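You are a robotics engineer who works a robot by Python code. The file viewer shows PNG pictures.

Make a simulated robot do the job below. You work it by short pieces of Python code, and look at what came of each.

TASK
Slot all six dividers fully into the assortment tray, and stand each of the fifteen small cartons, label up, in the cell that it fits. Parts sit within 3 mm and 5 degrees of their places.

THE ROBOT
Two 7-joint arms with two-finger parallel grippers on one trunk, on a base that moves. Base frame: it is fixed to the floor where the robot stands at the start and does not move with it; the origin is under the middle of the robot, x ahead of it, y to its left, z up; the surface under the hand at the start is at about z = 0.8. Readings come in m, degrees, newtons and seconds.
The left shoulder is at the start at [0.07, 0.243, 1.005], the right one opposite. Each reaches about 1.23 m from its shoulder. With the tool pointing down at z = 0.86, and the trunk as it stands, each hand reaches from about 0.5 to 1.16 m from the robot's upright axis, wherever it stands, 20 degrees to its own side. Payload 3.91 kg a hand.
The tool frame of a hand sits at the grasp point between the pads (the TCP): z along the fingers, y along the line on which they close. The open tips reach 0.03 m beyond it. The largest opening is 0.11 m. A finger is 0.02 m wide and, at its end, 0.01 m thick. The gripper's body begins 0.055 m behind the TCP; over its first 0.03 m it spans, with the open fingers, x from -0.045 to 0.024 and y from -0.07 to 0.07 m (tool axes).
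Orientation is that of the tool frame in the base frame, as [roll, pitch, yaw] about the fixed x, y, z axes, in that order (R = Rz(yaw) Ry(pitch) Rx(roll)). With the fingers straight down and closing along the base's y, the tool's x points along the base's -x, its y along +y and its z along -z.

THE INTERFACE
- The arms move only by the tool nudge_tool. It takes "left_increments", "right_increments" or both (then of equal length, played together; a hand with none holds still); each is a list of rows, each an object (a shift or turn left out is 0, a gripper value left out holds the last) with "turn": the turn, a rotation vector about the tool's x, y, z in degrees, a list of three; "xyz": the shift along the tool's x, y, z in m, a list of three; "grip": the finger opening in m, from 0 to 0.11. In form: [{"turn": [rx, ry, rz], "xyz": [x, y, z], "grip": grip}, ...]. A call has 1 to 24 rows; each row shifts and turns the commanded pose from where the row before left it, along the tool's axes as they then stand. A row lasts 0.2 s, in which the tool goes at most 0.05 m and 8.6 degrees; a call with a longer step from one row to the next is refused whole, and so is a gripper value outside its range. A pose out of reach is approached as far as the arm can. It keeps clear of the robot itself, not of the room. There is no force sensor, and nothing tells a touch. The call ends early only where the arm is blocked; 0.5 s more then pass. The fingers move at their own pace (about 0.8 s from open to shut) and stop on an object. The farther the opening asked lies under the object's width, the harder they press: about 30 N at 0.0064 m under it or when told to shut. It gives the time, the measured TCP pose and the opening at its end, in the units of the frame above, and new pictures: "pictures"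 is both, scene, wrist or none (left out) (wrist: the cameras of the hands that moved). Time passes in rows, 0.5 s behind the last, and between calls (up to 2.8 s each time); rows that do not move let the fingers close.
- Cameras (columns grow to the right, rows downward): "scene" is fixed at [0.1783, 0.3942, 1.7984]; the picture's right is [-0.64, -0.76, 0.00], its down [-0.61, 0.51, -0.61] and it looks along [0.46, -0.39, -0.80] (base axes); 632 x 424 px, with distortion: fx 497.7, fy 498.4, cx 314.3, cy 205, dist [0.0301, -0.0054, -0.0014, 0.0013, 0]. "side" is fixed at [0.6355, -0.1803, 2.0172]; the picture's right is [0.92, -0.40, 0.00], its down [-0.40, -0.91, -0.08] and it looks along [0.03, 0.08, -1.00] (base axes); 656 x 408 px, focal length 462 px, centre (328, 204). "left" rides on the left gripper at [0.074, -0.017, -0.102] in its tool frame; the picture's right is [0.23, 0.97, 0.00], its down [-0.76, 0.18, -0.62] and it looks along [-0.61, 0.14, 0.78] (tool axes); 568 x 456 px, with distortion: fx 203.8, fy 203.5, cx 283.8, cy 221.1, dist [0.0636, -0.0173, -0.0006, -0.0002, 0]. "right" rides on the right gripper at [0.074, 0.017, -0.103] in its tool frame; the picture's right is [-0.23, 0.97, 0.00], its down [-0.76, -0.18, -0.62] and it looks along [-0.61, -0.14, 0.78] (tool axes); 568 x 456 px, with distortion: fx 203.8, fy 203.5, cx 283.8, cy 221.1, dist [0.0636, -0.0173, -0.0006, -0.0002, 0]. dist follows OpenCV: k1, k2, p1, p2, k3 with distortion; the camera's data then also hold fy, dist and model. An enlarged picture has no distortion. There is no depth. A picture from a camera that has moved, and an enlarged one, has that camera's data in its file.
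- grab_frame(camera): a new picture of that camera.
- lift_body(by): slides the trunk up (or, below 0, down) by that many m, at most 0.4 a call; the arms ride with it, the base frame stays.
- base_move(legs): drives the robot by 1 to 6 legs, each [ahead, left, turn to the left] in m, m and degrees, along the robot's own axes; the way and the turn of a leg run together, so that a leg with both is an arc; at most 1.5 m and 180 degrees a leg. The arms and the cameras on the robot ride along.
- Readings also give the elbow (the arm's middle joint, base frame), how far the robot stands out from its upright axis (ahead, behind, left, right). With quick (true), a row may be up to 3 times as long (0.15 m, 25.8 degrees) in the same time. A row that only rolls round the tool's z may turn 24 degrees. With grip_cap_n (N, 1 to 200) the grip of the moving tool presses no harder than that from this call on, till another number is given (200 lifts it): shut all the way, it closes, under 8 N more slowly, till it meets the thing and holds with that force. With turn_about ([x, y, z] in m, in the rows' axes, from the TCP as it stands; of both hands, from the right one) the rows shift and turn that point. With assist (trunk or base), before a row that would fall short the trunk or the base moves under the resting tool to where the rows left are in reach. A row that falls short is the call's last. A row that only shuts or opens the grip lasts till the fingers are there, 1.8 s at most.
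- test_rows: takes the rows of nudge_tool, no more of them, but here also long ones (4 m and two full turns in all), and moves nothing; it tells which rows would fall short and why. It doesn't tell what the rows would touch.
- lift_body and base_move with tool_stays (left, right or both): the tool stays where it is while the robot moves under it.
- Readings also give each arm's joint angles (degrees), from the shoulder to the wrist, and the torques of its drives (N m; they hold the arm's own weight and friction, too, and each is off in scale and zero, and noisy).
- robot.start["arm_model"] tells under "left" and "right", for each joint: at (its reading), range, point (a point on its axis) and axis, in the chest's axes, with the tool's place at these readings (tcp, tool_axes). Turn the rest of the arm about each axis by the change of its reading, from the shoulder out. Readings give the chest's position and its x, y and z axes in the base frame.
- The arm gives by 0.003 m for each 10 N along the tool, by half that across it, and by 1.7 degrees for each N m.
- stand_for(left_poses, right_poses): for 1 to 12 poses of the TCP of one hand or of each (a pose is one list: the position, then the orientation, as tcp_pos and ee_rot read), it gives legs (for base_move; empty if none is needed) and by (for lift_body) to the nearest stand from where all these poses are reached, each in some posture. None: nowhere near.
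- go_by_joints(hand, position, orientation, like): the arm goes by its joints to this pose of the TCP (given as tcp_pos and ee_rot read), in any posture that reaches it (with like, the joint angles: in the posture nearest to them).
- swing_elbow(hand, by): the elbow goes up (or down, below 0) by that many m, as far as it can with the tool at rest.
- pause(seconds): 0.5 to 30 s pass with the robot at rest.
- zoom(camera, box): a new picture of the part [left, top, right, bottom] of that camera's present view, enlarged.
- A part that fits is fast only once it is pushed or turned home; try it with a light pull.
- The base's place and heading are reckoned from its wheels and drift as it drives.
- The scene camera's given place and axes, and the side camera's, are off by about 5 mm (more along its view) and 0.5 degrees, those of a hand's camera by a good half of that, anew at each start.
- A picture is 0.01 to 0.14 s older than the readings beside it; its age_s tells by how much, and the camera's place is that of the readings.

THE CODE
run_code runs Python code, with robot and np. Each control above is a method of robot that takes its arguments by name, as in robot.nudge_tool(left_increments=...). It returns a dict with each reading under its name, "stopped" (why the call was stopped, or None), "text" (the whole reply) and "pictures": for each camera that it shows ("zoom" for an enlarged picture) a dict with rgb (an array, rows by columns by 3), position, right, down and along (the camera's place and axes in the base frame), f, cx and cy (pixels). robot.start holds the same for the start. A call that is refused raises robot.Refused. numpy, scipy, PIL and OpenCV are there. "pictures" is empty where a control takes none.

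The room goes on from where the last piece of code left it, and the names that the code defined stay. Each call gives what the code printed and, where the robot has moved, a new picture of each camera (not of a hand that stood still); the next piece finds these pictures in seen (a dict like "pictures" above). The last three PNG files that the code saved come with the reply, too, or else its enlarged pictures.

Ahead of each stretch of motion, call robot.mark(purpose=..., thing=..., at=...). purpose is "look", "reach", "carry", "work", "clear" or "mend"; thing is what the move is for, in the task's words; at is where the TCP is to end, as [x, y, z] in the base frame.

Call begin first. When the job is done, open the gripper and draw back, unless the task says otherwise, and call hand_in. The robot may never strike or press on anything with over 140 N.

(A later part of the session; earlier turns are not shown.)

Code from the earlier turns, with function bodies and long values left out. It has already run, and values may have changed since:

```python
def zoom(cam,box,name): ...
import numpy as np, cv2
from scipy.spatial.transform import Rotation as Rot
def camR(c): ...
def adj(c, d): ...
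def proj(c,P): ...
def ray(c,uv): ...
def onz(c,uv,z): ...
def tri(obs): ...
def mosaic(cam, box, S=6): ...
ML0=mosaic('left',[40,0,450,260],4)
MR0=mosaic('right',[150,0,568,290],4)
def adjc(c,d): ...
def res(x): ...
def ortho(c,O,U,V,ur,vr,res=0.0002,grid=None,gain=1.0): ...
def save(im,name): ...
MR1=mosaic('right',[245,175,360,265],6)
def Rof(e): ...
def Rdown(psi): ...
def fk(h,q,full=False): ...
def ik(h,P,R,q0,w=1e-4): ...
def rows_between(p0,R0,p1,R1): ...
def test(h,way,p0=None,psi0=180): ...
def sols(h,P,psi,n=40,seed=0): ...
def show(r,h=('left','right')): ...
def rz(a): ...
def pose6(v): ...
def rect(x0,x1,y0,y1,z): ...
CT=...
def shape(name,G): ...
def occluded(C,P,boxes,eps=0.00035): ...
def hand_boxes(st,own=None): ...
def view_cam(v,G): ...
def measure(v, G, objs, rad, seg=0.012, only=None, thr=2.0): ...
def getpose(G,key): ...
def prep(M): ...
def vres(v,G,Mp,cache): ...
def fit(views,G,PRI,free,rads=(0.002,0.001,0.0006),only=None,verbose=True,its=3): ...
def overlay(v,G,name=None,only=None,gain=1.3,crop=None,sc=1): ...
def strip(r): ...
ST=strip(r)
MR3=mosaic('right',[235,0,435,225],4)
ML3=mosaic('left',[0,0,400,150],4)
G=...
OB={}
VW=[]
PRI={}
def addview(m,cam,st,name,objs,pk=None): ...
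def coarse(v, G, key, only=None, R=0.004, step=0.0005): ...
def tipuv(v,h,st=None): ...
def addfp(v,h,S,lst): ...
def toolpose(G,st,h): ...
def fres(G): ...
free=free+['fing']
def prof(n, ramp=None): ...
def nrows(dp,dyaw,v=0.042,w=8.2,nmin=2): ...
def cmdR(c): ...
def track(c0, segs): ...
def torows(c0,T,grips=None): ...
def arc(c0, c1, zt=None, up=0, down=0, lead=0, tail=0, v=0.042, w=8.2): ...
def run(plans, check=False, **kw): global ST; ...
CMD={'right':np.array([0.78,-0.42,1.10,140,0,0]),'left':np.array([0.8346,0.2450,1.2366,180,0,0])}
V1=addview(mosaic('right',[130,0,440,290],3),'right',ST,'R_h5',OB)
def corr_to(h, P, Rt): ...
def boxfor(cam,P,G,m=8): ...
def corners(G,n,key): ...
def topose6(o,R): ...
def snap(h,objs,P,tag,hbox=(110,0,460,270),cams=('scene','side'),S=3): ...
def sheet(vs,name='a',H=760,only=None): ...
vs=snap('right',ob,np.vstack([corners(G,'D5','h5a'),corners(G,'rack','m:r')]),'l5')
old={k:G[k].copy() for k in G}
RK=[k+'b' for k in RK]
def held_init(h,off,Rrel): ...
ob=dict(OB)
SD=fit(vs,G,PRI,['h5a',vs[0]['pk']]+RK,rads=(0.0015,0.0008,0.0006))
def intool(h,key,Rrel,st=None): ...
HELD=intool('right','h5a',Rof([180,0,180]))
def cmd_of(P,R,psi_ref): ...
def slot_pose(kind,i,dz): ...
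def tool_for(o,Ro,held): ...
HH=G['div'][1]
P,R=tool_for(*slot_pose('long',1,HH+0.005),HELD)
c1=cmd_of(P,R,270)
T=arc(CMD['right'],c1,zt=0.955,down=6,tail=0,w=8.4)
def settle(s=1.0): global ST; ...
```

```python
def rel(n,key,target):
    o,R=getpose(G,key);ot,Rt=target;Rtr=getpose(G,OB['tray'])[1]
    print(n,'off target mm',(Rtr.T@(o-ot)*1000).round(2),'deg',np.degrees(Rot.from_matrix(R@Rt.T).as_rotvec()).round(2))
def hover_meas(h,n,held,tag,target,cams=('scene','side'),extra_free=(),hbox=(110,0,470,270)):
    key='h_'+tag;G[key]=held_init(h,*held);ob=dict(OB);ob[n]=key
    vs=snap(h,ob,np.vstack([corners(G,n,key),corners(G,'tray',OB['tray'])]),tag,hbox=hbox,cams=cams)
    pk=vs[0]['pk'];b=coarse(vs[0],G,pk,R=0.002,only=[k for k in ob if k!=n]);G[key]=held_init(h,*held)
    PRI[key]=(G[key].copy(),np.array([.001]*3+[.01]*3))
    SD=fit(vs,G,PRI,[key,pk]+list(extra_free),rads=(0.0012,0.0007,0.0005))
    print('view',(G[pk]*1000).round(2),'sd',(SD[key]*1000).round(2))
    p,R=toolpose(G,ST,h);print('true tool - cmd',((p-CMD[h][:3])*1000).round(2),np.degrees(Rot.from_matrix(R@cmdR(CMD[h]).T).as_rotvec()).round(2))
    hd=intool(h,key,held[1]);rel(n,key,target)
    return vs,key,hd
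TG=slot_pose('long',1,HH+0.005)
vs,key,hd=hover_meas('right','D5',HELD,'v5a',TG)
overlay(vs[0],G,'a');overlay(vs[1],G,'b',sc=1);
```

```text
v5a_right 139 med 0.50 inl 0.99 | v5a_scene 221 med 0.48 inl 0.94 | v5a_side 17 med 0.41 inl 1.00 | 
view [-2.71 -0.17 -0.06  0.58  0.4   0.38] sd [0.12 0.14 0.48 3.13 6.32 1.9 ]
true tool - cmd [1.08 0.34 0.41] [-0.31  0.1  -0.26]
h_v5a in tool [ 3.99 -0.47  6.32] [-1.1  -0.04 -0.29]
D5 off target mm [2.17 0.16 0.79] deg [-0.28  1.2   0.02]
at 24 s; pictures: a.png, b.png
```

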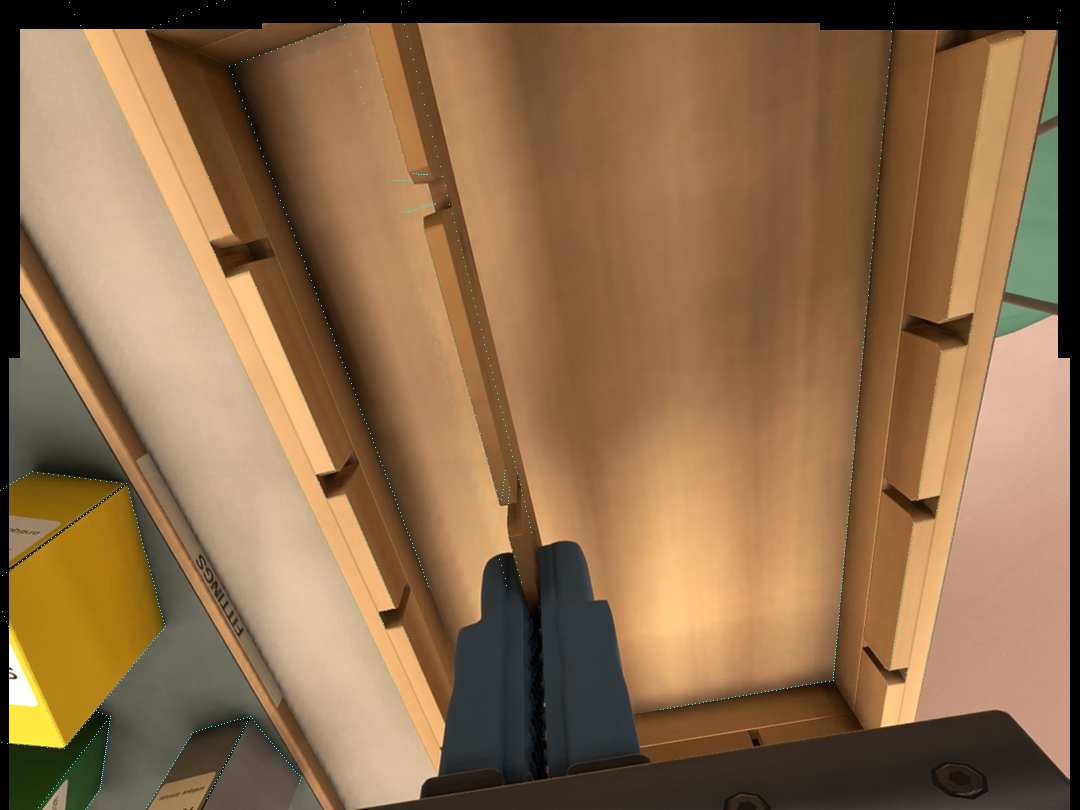

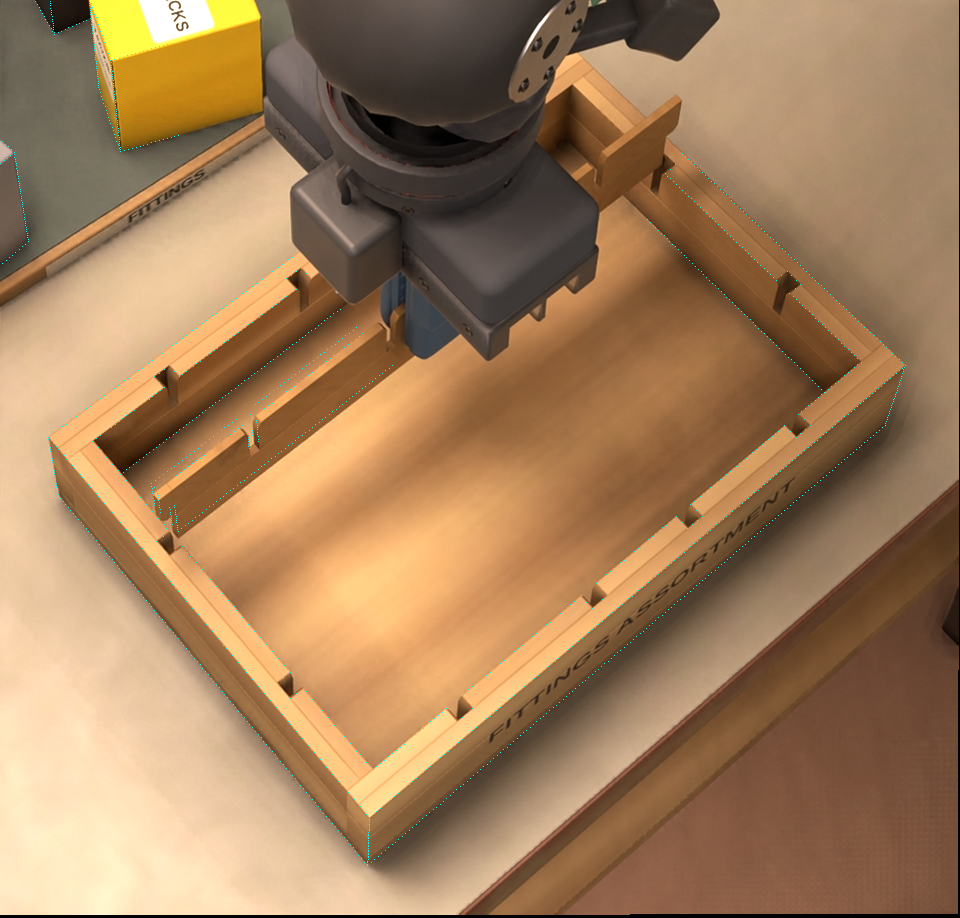

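```python
z=robot.zoom(camera='right',box=[200,50,389,202]);print(z['text']);print({k:v for k,v in z.items() if k not in('pictures','text')})
def mount(v,st,h):
    p=np.array(st[h+'_tcp_pos']);R=Rof(st[h+'_ee_rot']);return R.T@(v['position']-p),R.T@camR(v).T
for v in (MR0,MR1,MR3,V1,vs[0],ML0,ML3):
    m=mount(v,v['st'],v['cam']);print(v['name'],m[0]*1000,Rot.from_matrix(m[1]).as_euler('xyz',degrees=True))
print(z['pictures']['zoom']['position'],vs[0]['position'],seen['right']['position'])
```

```text
3.05 times; it has an f, cx and cy of its own
{'stopped': None, '3.05 times; it has an f, cx and cy of its own': ''}
MR0 [  73.1      16.2803 -103.2717] [-38.4689  -0.0438 103.1306]
MR1 [  73.1      16.2803 -103.2717] [-38.4689  -0.0438 103.1306]
MR3 [  73.9595   17.5656 -101.3509] [-38.4768  -0.091  103.1985]
R_h5 [  72.8197   17.3732 -103.4035] [-38.6075  -0.1981 103.0924]
v5a_right [  73.6639   18.5959 -102.014 ] [-38.6944   0.0804 103.1283]
ML0 [  73.2781  -17.622  -102.0032] [-38.5457  -0.1182  76.8974]
ML3 [  73.9779  -18.4222 -101.9033] [-38.6011   0.0271  76.8077]
[ 0.5105 -0.0066  1.0043] [ 0.5105 -0.0066  1.0043] [ 0.5105 -0.0066  1.0043]
at 24 s; pictures: 192_zoom.png
```

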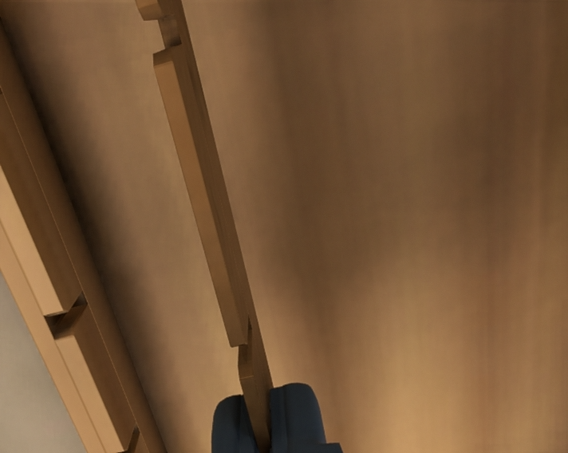

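```python
MNT={'right':(np.array([.0736,.0173,-.1026]),Rot.from_euler('xyz',[-38.55,-0.03,103.13],degrees=True).as_matrix()),
     'left':(np.array([.0737,-.0174,-.1021]),Rot.from_euler('xyz',[-38.55,-0.03,76.87],degrees=True).as_matrix())}
def tool_from_cam(v,h):
    R=camR(v).T@MNT[h][1].T;return v['position']-R@MNT[h][0],R
def fixst(v):
    h=v['cam'];st=v['st']
    if h in MNT:
        if h+'_raw' not in st: st[h+'_raw']=(st[h+'_tcp_pos'],st[h+'_ee_rot'])
        p,R=tool_from_cam(v,h);st[h+'_tcp_pos']=list(p);st[h+'_ee_rot']=list(Rot.from_matrix(R).as_euler('xyz',degrees=True))
_addview=addview
def addview(m,cam,st,name,objs,pk=None):
    m=_addview(m,cam,st,name,objs,pk);fixst(m);return m
for v in VW+vs: fixst(v)
for v in VW+vs[:1]:
    if v['cam'] in MNT: print(v['name'],np.round(v['st'][v['cam']+'_tcp_pos'],4),np.round(v['st'][v['cam']+'_ee_rot'],2),v['st'][v['cam']+'_raw'])
vs5=vs
for v in vs5: v['objs']={k:x for k,x in v['objs'].items() if k in CT or k=='tray'}
VW+=vs5[:1]
PK=list(set(v['pk'] for v in VW if 'pk' in v))
SD=fit(VW,G,PRI,free+PK,rads=(0.001,0.0006),extra=fres)
for k in ['c_right','c_left','c_scene','c_side','fing','t:0','z_t','z_d','tray']+sorted(PK):print(k,(G[k]*1000).round(2),(SD[k]*1000).round(2))
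print(fres(G).round(1))
```

```text
ML0 [0.8349 0.2445 1.0566] [179.99  -0.08 179.97] ([0.8344, 0.2449, 1.0567], [179.9, -0.1, 180.0])
MR0 [ 0.6246 -0.3979  1.1176] [179.89  -0.08 180.  ] ([0.6242, -0.3969, 1.117], [179.9, 0.0, -180.0])
MR1 [ 0.6246 -0.3979  1.1176] [179.89  -0.08 180.  ] ([0.6242, -0.3969, 1.117], [179.9, 0.0, -180.0])
MR3 [ 0.7787 -0.4202  1.0994] [179.64  -0.19 140.23] ([0.779, -0.4206, 1.1007], [179.6, -0.1, 140.3])
ML3 [0.8342 0.245  1.2369] [ 179.83   -0.06 -179.94] ([0.8344, 0.2458, 1.237], [179.9, -0.1, 180.0])
R_h5 [ 0.9365 -0.4119  0.9042] [-179.72   -0.08   90.24] ([0.9367, -0.4111, 0.9033], [-179.9, -0.1, 90.2])
v5a_right [0.528  0.0658 0.9009] [-179.97   -0.63  -90.1 ] ([0.5294, 0.0656, 0.9013], [-179.9, -0.8, -90.1])
MC 996 med 0.32 inl 0.99 | MS 1020 med 0.34 inl 0.98 | ML0 189 med 0.44 inl 0.99 | MR0 430 med 0.38 inl 0.98 | MR1 233 med 0.33 inl 0.94 | MR3 321 med 0.20 inl 0.97 | ML3 257 med 0.54 inl 0.95 | R_h5 190 med 0.27 inl 0.99 | v5a_right 135 med 0.34 inl 0.97 | 
c_right [-3.09  2.58 -2.79 -4.23 -2.51 -4.73] [0.78 0.82 0.8  0.18 0.35 0.46]
c_left [ 2.59 -1.32 -1.71 -0.64  1.06 -0.2 ] [1.1  1.08 0.88 0.22 0.37 0.5 ]
c_scene [-1.97  5.17  4.54 -4.93  1.11 -5.62] [0.27 0.42 0.48 0.56 0.47 0.77]
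c_side [-0.71  5.35 -3.99 -0.3  -0.58 -1.26] [0.39 0.34 0.58 0.46 0.52 0.78]
fing [ 9.66  0.93 30.1 ] [0.08 0.08 0.48]
t:0 [500.63  61.52   1.46] [0.29 0.27 0.6 ]
z_t [849.5] [0.58]
z_d [853.11] [0.59]
tray [170.98 246.87 149.07 225.23  39.96  47.25   6.71   5.55] [0.11 0.16 0.1  0.15 0.07 0.15 0.05 0.04]
p_left_0.0 [ 1.38 -0.77  0.11 -0.7   0.18  0.26] [0.97 1.08 0.91 0.31 0.3  0.29]
p_left_11.2 [ 0.09  0.54 -1.3   0.32 -0.25 -0.3 ] [0.96 1.07 0.91 0.32 0.31 0.29]
p_right_0.0 [-0.14 -0.88  0.19 -0.81  0.56 -0.33] [0.77 0.82 0.72 0.31 0.31 0.25]
p_right_11.2 [ 0.39  0.54  0.34  0.64 -0.75  0.55] [0.86 0.85 0.74 0.29 0.3  0.24]
p_right_14.0 [-0.26 -0.9  -0.57  0.27  0.54 -0.55] [0.96 0.89 0.76 0.33 0.31 0.25]
p_right_24.5 [-1.28 -0.29 -0.23  0.24 -0.43  0.35] [0.86 0.88 0.74 0.31 0.32 0.25]
[-0.5  0.7 -0.6 -0.2 -0.2  0.9  0.   0.5 -0.6  0.3 -0.4 -0.2 -0.   0.4 -0.  -0.4 -0.1 -0.1  0.   0.5 -0.9  0.6  0.1  0.2 -0.6 -0.4  0.8  0.3 -0.4  0.4 -0.9
 -0.3  0.   0.3]
at 24 s; pictures: none, as the robot has not moved
```

```python
def setprior(v):
    h=v['cam'];st=v['st'];pr,er=st[h+'_raw']
    mu=0.5*np.r_[Rot.from_matrix(Rof(er)@Rof(st[h+'_ee_rot']).T).as_rotvec(),np.array(pr)-st[h+'_tcp_pos']]
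    PRI[v['pk']]=(mu,np.array([.0011]*3+[.0004]*3));return mu
def addview(m,cam,st,name,objs,pk=None):
    m=_addview(m,cam,st,name,objs,pk);fixst(m)
    if cam in MNT: G[m['pk']]=setprior(m).copy()
    return m
for v in VW:
    if 'pk' in v: setprior(v)
SD=fit(VW,G,PRI,free+PK,rads=(0.0006,),extra=fres)
for k in ['c_right','t:0','z_t','z_d']+sorted(PK):print(k,(G[k]*1000).round(2),(SD[k]*1000).round(2))
src=open('lib1.py').read().replace("B+=[(-.055,.055,-.055,.055,-.25,-.1),(0,.1,-.04,.04,-.14,-.08)]","B+=[(-.045,.045,-.045,.045,-.24,-.1),(.05,.1,-.005 if h=='right' else -.04,.04 if h=='right' else .005,-.135,-.09)]").replace("(-.045,.026,-.072,.072,-.12,-.052)]","(-.045,.026,-max(.058,g+.02),max(.058,g+.02),-.115,-.052)]").replace("(0,n,-.07,.07,-.07,.07)","(0,n,-.055,.055,-.055,.055)")
open('lib1.py','w').write(src);exec(src)
key='h_v5a';G[key]=held_init('right',[0.0039,0,0.0066],Rot.from_rotvec([0,-0.011,0]).as_matrix()@Rof([180,0,180]))
ob=dict(OB);ob['D5']=key
vs=[dict(v,objs=ob) for v in vs5]
PRI[key]=(G[key].copy(),np.array([.001]*3+[.01]*3))
SD=fit(vs,G,PRI,[key,vs[0]['pk']],rads=(0.001,0.0007,0.0005))
print(SD[key]*1000);HELD=intool('right',key,Rof([180,0,180]));TG=slot_pose('long',1,HH+0.005);rel('D5',key,TG)
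p,R=toolpose(G,ST,'right');print('true tool - cmd',((p-CMD['right'][:3])*1000).round(2),np.degrees(Rot.from_matrix(R@cmdR(CMD['right']).T).as_rotvec()).round(2))
overlay(vs[0],G,'a');overlay(vs[1],G,'b',sc=2,crop=(30,50,760,620));
```

```text
MC 995 med 0.33 inl 0.99 | MS 1018 med 0.33 inl 0.98 | ML0 189 med 0.43 inl 0.99 | MR0 429 med 0.38 inl 0.98 | MR1 232 med 0.34 inl 0.95 | MR3 321 med 0.20 inl 0.98 | ML3 258 med 0.54 inl 0.95 | R_h5 189 med 0.27 inl 0.99 | v5a_right 135 med 0.34 inl 0.97 | 
c_right [-3.1   2.97 -2.73 -4.11 -2.5  -4.69] [0.62 0.65 0.65 0.16 0.34 0.45]
t:0 [500.83  61.74   1.39] [0.25 0.23 0.52]
z_t [849.47] [0.56]
z_d [853.12] [0.57]
p_left_0.0 [ 1.23 -0.44  0.18 -0.56  0.37  0.32] [0.77 0.84 0.72 0.26 0.25 0.24]
p_left_11.2 [-0.22  0.69 -1.28  0.39 -0.02 -0.23] [0.76 0.83 0.71 0.27 0.25 0.24]
p_right_0.0 [ 0.13 -1.06  0.3  -0.72  0.74 -0.31] [0.61 0.65 0.56 0.26 0.26 0.21]
p_right_11.2 [ 0.43  0.15  0.43  0.69 -0.52  0.6 ] [0.7  0.69 0.57 0.24 0.25 0.2 ]
p_right_14.0 [-0.2  -1.33 -0.51  0.36  0.76 -0.5 ] [0.78 0.73 0.6  0.27 0.26 0.21]
p_right_24.5 [-1.44 -0.13 -0.11  0.48 -0.23  0.37] [0.7  0.72 0.58 0.26 0.27 0.21]
v5a_right 153 med 0.36 inl 0.99 | v5a_scene 238 med 0.43 inl 0.95 | v5a_side 97 med 0.32 inl 0.99 | 
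[0.0988 0.1044 0.3337 1.3802 4.2357 1.2085]
h_v5a in tool [3.5  0.31 7.16] [ 0.17 -0.15 -0.09]
D5 off target mm [-0.69  0.25  0.31] deg [-0.58 -0.21 -0.09]
true tool - cmd [-0.45 -0.04  0.04] [-0.09  0.17 -0.25]
at 24 s; pictures: a.png, b.png
```

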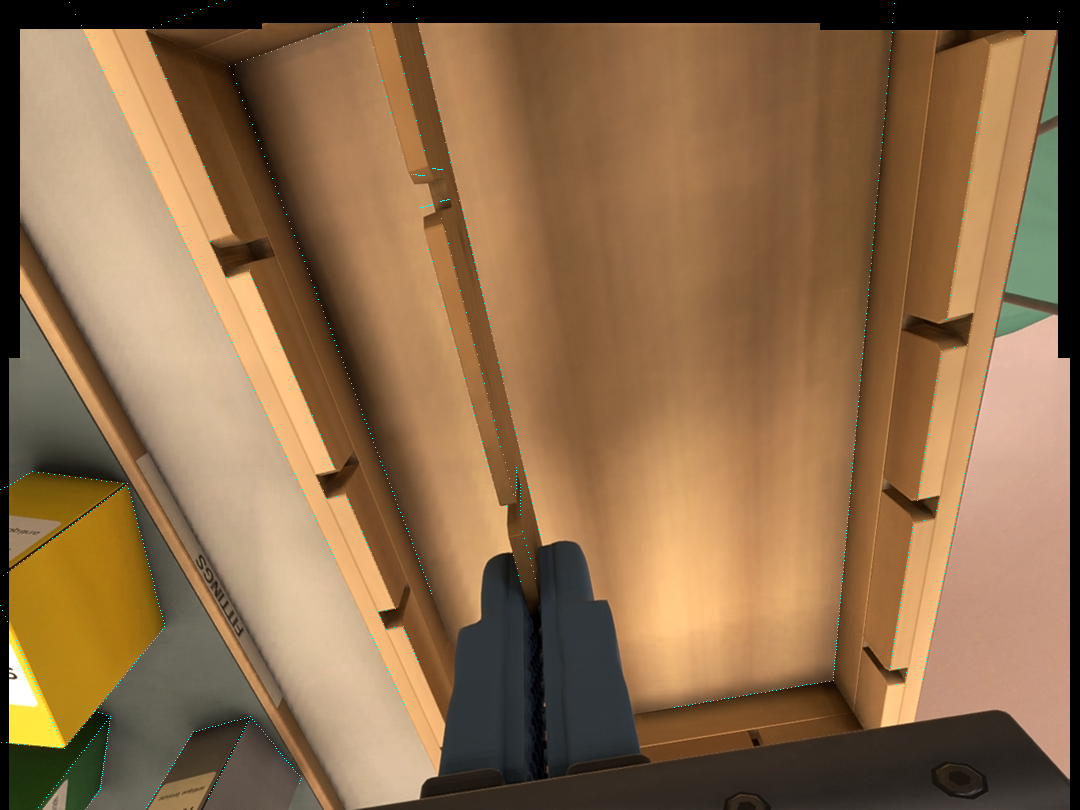

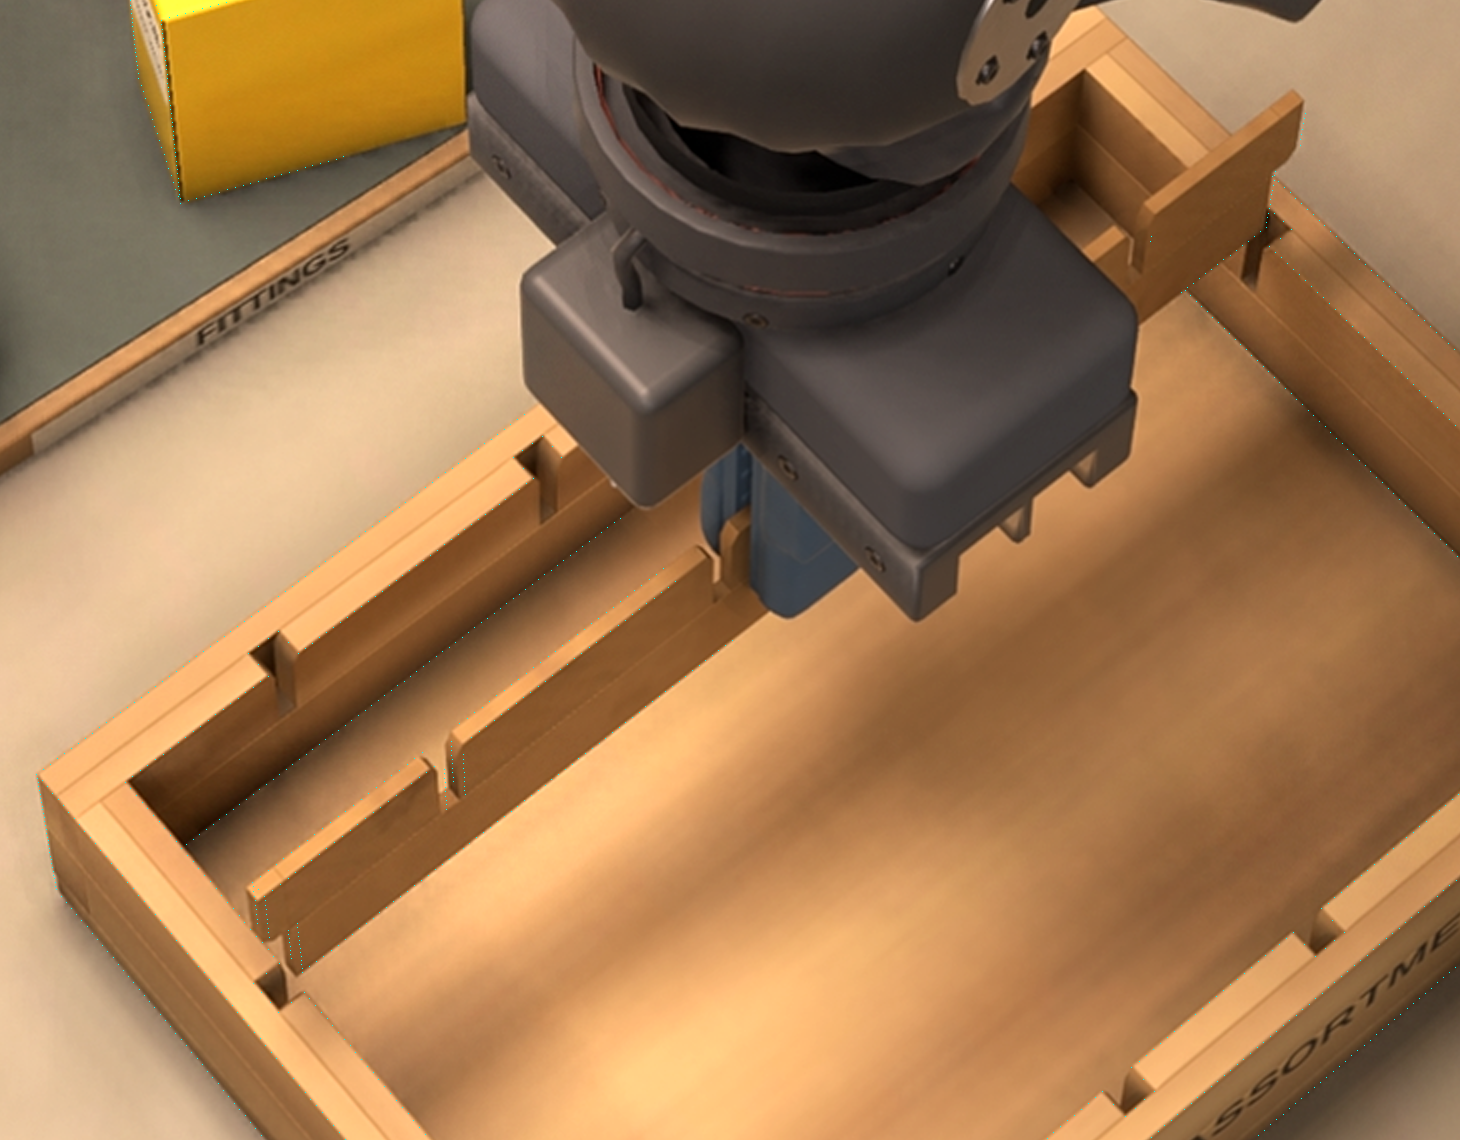

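```python
src=open('lib1.py').read().replace("(0,n,-.055,.055,-.055,.055)","(0,n,-.036,.036,-.036,.036)")
open('lib1.py','w').write(src);exec(src)
SD=fit(vs,G,PRI,[key,vs[0]['pk']],rads=(0.001,0.0007,0.0005))
print(SD[key]*1000);HELD=intool('right',key,Rof([180,0,180]));rel('D5',key,TG)
def ends(n,key,target):
    o,R=getpose(G,key);ot,Rt=target;Rtr=getpose(G,OB['tray'])[1];L,l=(G['dl'] if n in('D4','D5') else G['ds'])/2
    for nm,P in(('low-',[-l,0,-HH]),('low+',[l,0,-HH]),('tab-',[-L,0,-.019]),('tab+',[L,0,-.019])):
        print(nm,(Rtr.T@(o+R@P-ot-Rt@P)*1000).round(2),end='  ')
    print()
ends('D5',key,TG)
overlay(vs[1],G,'b',sc=3,crop=(520,40,860,320));
```

```text
v5a_right 153 med 0.34 inl 0.99 | v5a_scene 238 med 0.43 inl 0.95 | v5a_side 139 med 0.32 inl 0.99 | 
[0.0985 0.1039 0.3327 1.3797 4.1569 1.1872]
h_v5a in tool [3.5  0.31 7.14] [ 0.17 -0.11 -0.08]
D5 off target mm [-0.69  0.25  0.33] deg [-0.62 -0.21 -0.09]
low- [-0.73 -0.17  1.54]  low+ [-0.36 -0.18 -0.88]  tab- [-0.81  0.05  1.6 ]  tab+ [-0.42  0.04 -0.94]
at 24 s; pictures: b.png
```

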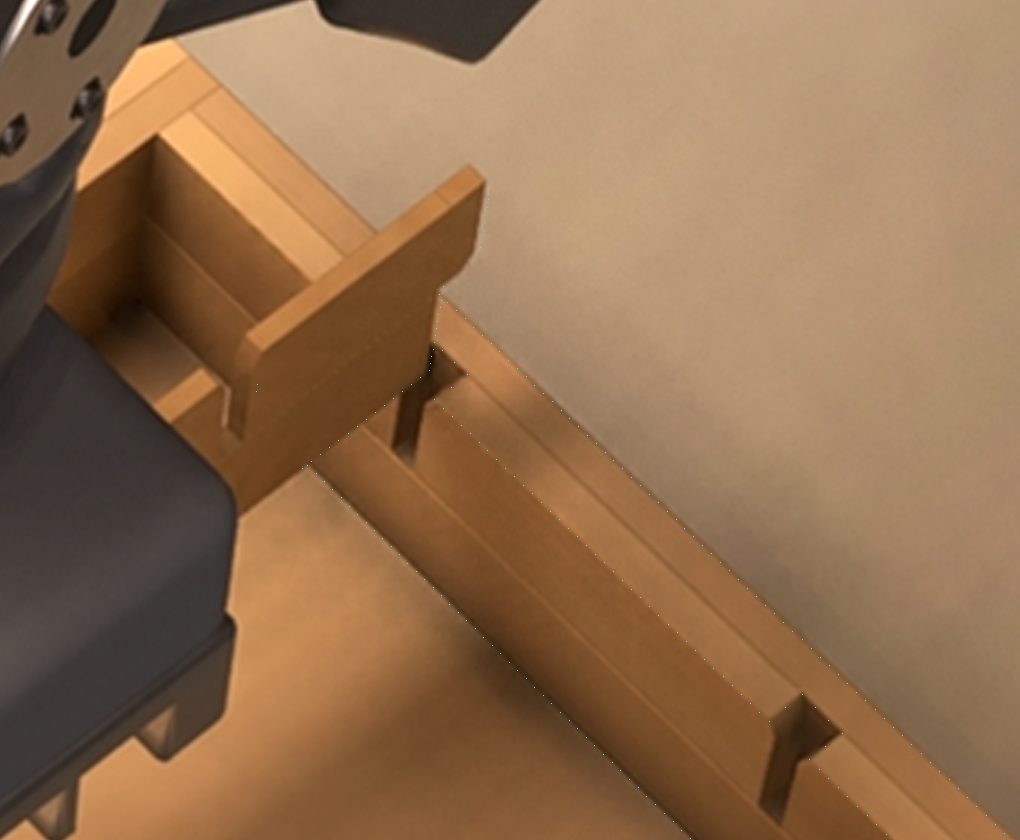

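```python
src=open('lib1.py').read().replace("(-.045,.045,-.045,.045,-.24,-.1)","(-.036,.036,-.036,.036,-.225,-.1)")
open('lib1.py','w').write(src);exec(src)
TG=slot_pose('long',1,0.021)
P,R=tool_for(*TG,HELD);c1=corr_to('right',P,R);d=c1-CMD['right'];print(d)
dz=np.array([0,0,d[2],0,0,0])
T=track(CMD['right'],[(d-dz,0,2),(dz,0,7)])
run({'right':(T,None)})
vs,key,hd=hover_meas('right','D5',HELD,'v5b',TG);ends('D5',key,TG)
overlay(vs[1],G,'b',sc=2,crop=(30,30,760,620));
```

```text
[ 0.0007 -0.0003 -0.0237  0.0942  0.0108  0.0037]
t 26.1 right at [0.5297, 0.0654, 0.8767] [179.9, -0.3, -89.5] open 0.0018 err mm [ 0.1  0.1 -0.9] deg [-0.28  0.1   0.25] q [ 85.  24. -98. 124.  80. -84.  10.] elbow [ 0.58 -0.43  1.13]
v5b_right 117 med 0.57 inl 0.94 | v5b_scene 233 med 0.42 inl 0.95 | v5b_side 160 med 0.32 inl 0.97 | 
view [-0.82  0.27 -0.29  0.31  0.73 -0.1 ] sd [0.08 0.1  0.28 1.42 3.38 0.87]
true tool - cmd [-0.22 -0.24  0.22] [-0.18  0.09  0.18]
h_v5b in tool [3.48 0.4  6.33] [-0.   -0.26 -0.05]
D5 off target mm [ 0.18 -0.2   0.99] deg [ 0.17 -0.08  0.48]
low- [ 1.17 -0.08  0.66]  low+ [-0.71 -0.09  1.33]  tab- [ 1.19 -0.14  0.65]  tab+ [-0.78 -0.15  1.34]
at 26 s; pictures: scene, right, side, b.png
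```

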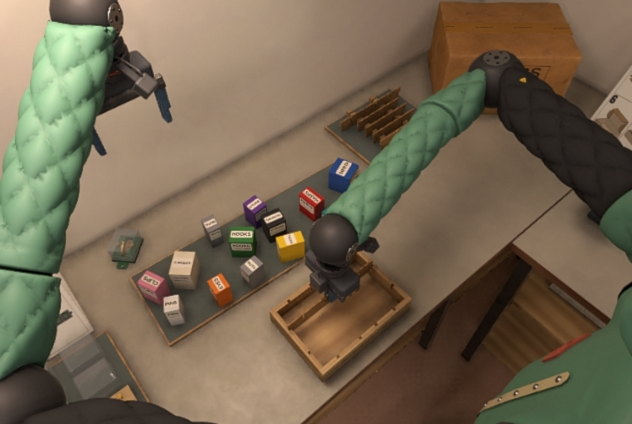

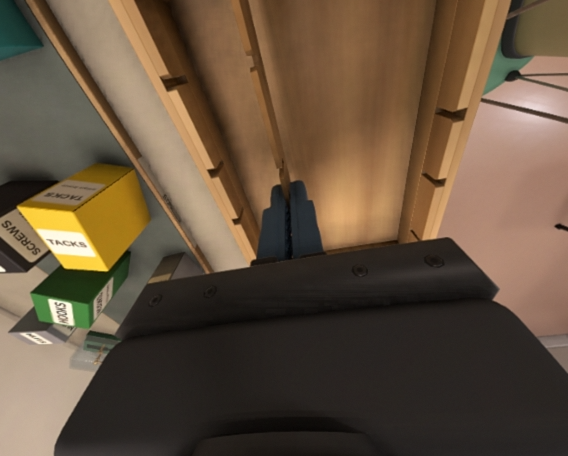

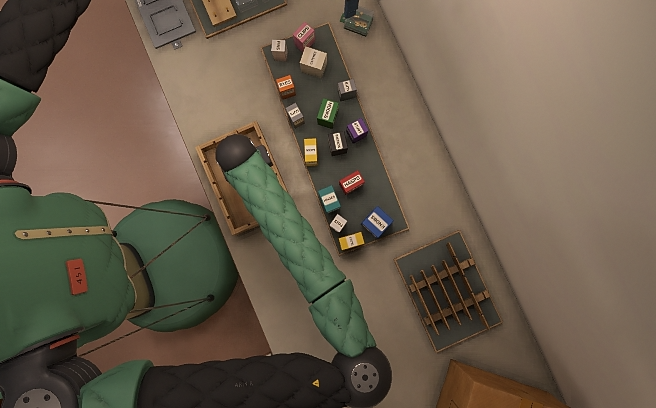

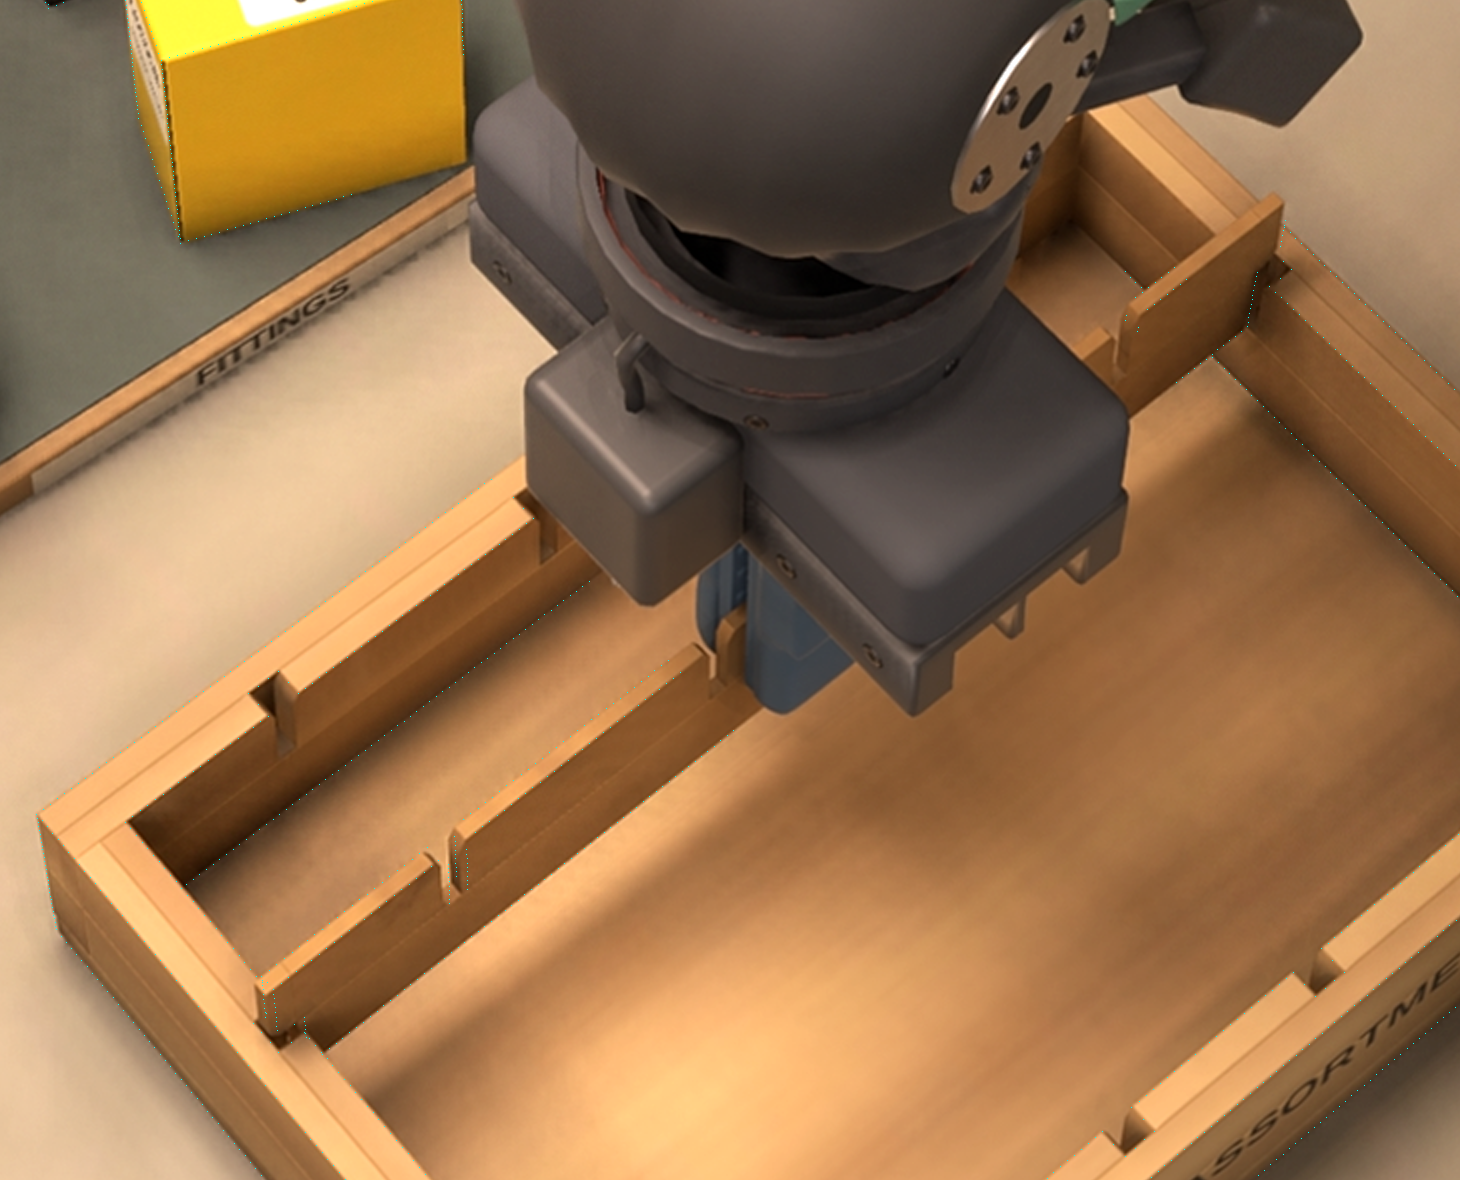

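```python
HELD=(np.array([0.0035,0.00035,0.0066]),Rof([180,0,180]))
c1=CMD['right'].copy();c1[3]-=0.35;c1[0]-=0.0001;c1[1]+=0.0002;c1[2]-=0.022+0.001+0.001
d=c1-CMD['right'];dz=np.array([0,0,d[2],0,0,0])
T=track(CMD['right'],[(d-dz,0,1),(dz,0,7)])
robot.mark(purpose='work',thing='long divider',at=list(c1[:3]))
run({'right':(T,None)})
TG=slot_pose('long',1,-0.001)
vs,key,hd=hover_meas('right','D5',HELD,'v5c',TG);ends('D5',key,TG)
overlay(vs[1],G,'b',sc=2,crop=(30,30,760,620));overlay(vs[0],G,'a');
```

```text
t 27.7 right at [0.5291, 0.0644, 0.8655] [-179.9, 0.1, -89.9] open 0.0018 err mm [-0.4 -1.1 11.9] deg [ 0.12 -0.1   0.2 ] q [ 84.  24. -99. 124.  78. -84.  11.] elbow [ 0.58 -0.43  1.12]
v5c_right 97 med 0.48 inl 0.97 | v5c_scene 216 med 0.46 inl 0.95 | v5c_side 180 med 0.32 inl 0.96 | 
view [ 1.08 -1.8   0.18  0.03  0.53  2.64] sd [0.09 0.08 0.41 1.91 3.57 0.94]
true tool - cmd [-0.91 -0.84 12.86] [ 0.22 -0.13  0.17]
h_v5c in tool [3.23 0.14 8.86] [ 0.21 -0.41  0.33]
D5 off target mm [-0.35 -0.28  9.08] deg [ 0.6  -0.34 -0.34]
low- [-0.78  0.14  7.9 ]  low+ [ 0.54  0.12 10.26]  tab- [-0.93 -0.07  7.84]  tab+ [ 0.46 -0.09 10.31]
at 28 s; pictures: scene, right, side, b.png, a.png
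```

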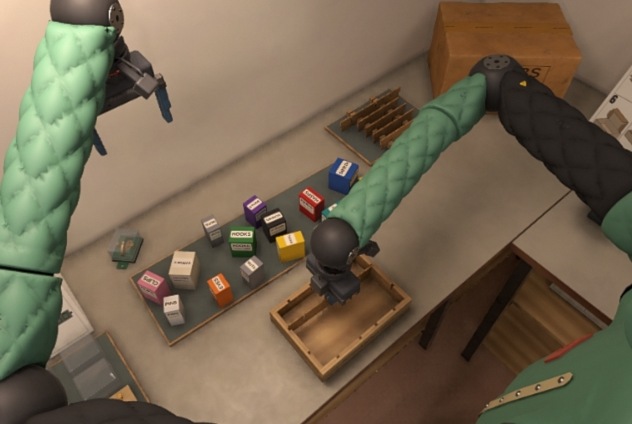

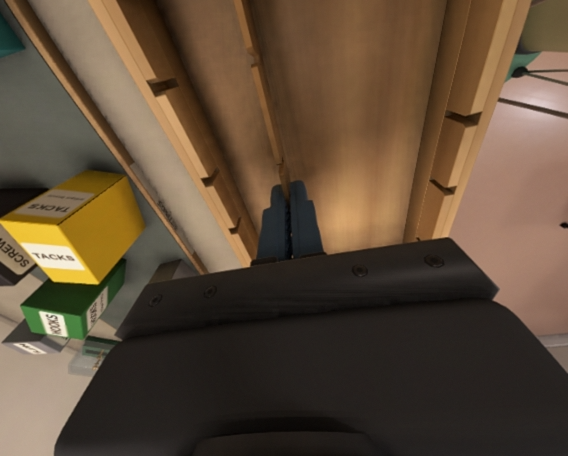

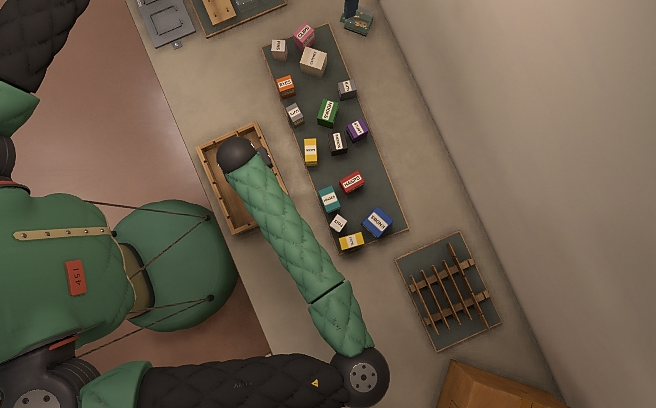

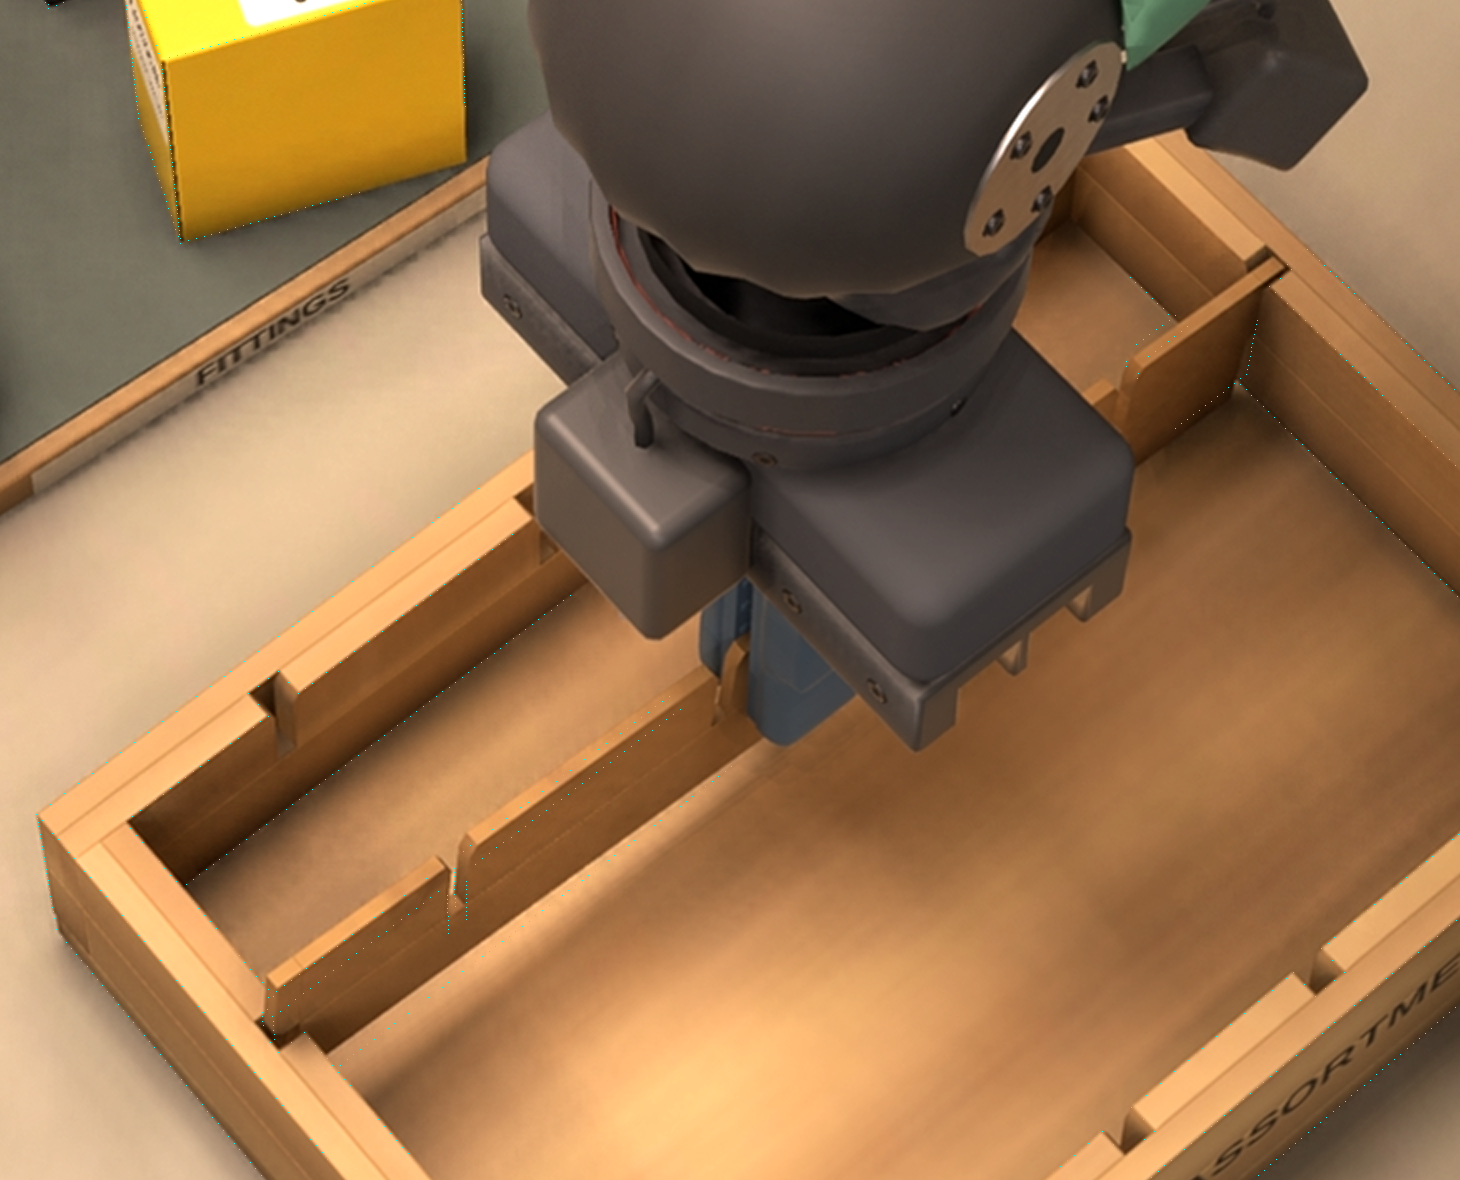

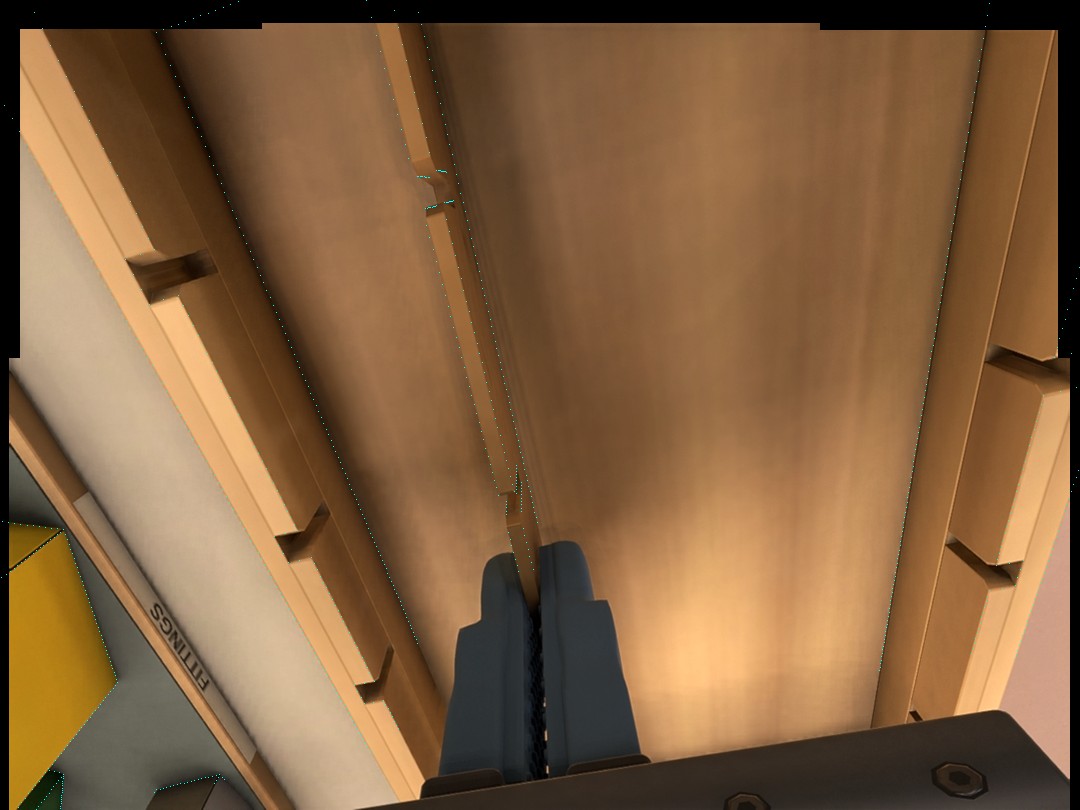

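```python
o,R=getpose(G,key);G[key]=topose6(o+[0,-0.001,0.0015],Rot.from_rotvec([np.radians(4),0,0]).as_matrix()@R)
PRI[key]=(G[key].copy(),np.array([.003]*3+[.03]*3))
SD=fit(vs,G,PRI,[key,vs[0]['pk'],OB['tray']],rads=(0.002,0.001,0.0007,0.0005));print(G[OB['tray']])
intool('right',key,Rof([180,0,180]));rel('D5',key,TG);ends('D5',key,TG)
a=overlay(vs[1],G,sc=6,crop=(100,470,230,580));b=overlay(vs[1],G,sc=6,crop=(590,120,720,230))
a0=overlay(vs[1],G,sc=6,crop=(100,470,230,580),only=[]);b0=overlay(vs[1],G,sc=6,crop=(590,120,720,230),only=[])
save(np.vstack([np.hstack([a,b]),np.hstack([a0,b0])]),'a');overlay(vs[2],G,'b',sc=2);
```

```text
v5c_right 96 med 0.51 inl 1.00 | v5c_scene 237 med 0.37 inl 0.96 | v5c_side 184 med 0.31 inl 0.98 | 
[0.5008 0.0618 0.0015]
h_v5c in tool [3.86 0.13 7.39] [ 0.15 -4.99  0.03]
D5 off target mm [-0.31 -0.91 10.57] deg [ 5.17 -0.27 -0.02]
low- [-0.14  3.1   0.66]  low+ [-0.1   2.19 20.8 ]  tab- [-0.24  1.28  0.06]  tab+ [-0.2   0.33 21.23]
at 28 s; pictures: a.png, b.png
```

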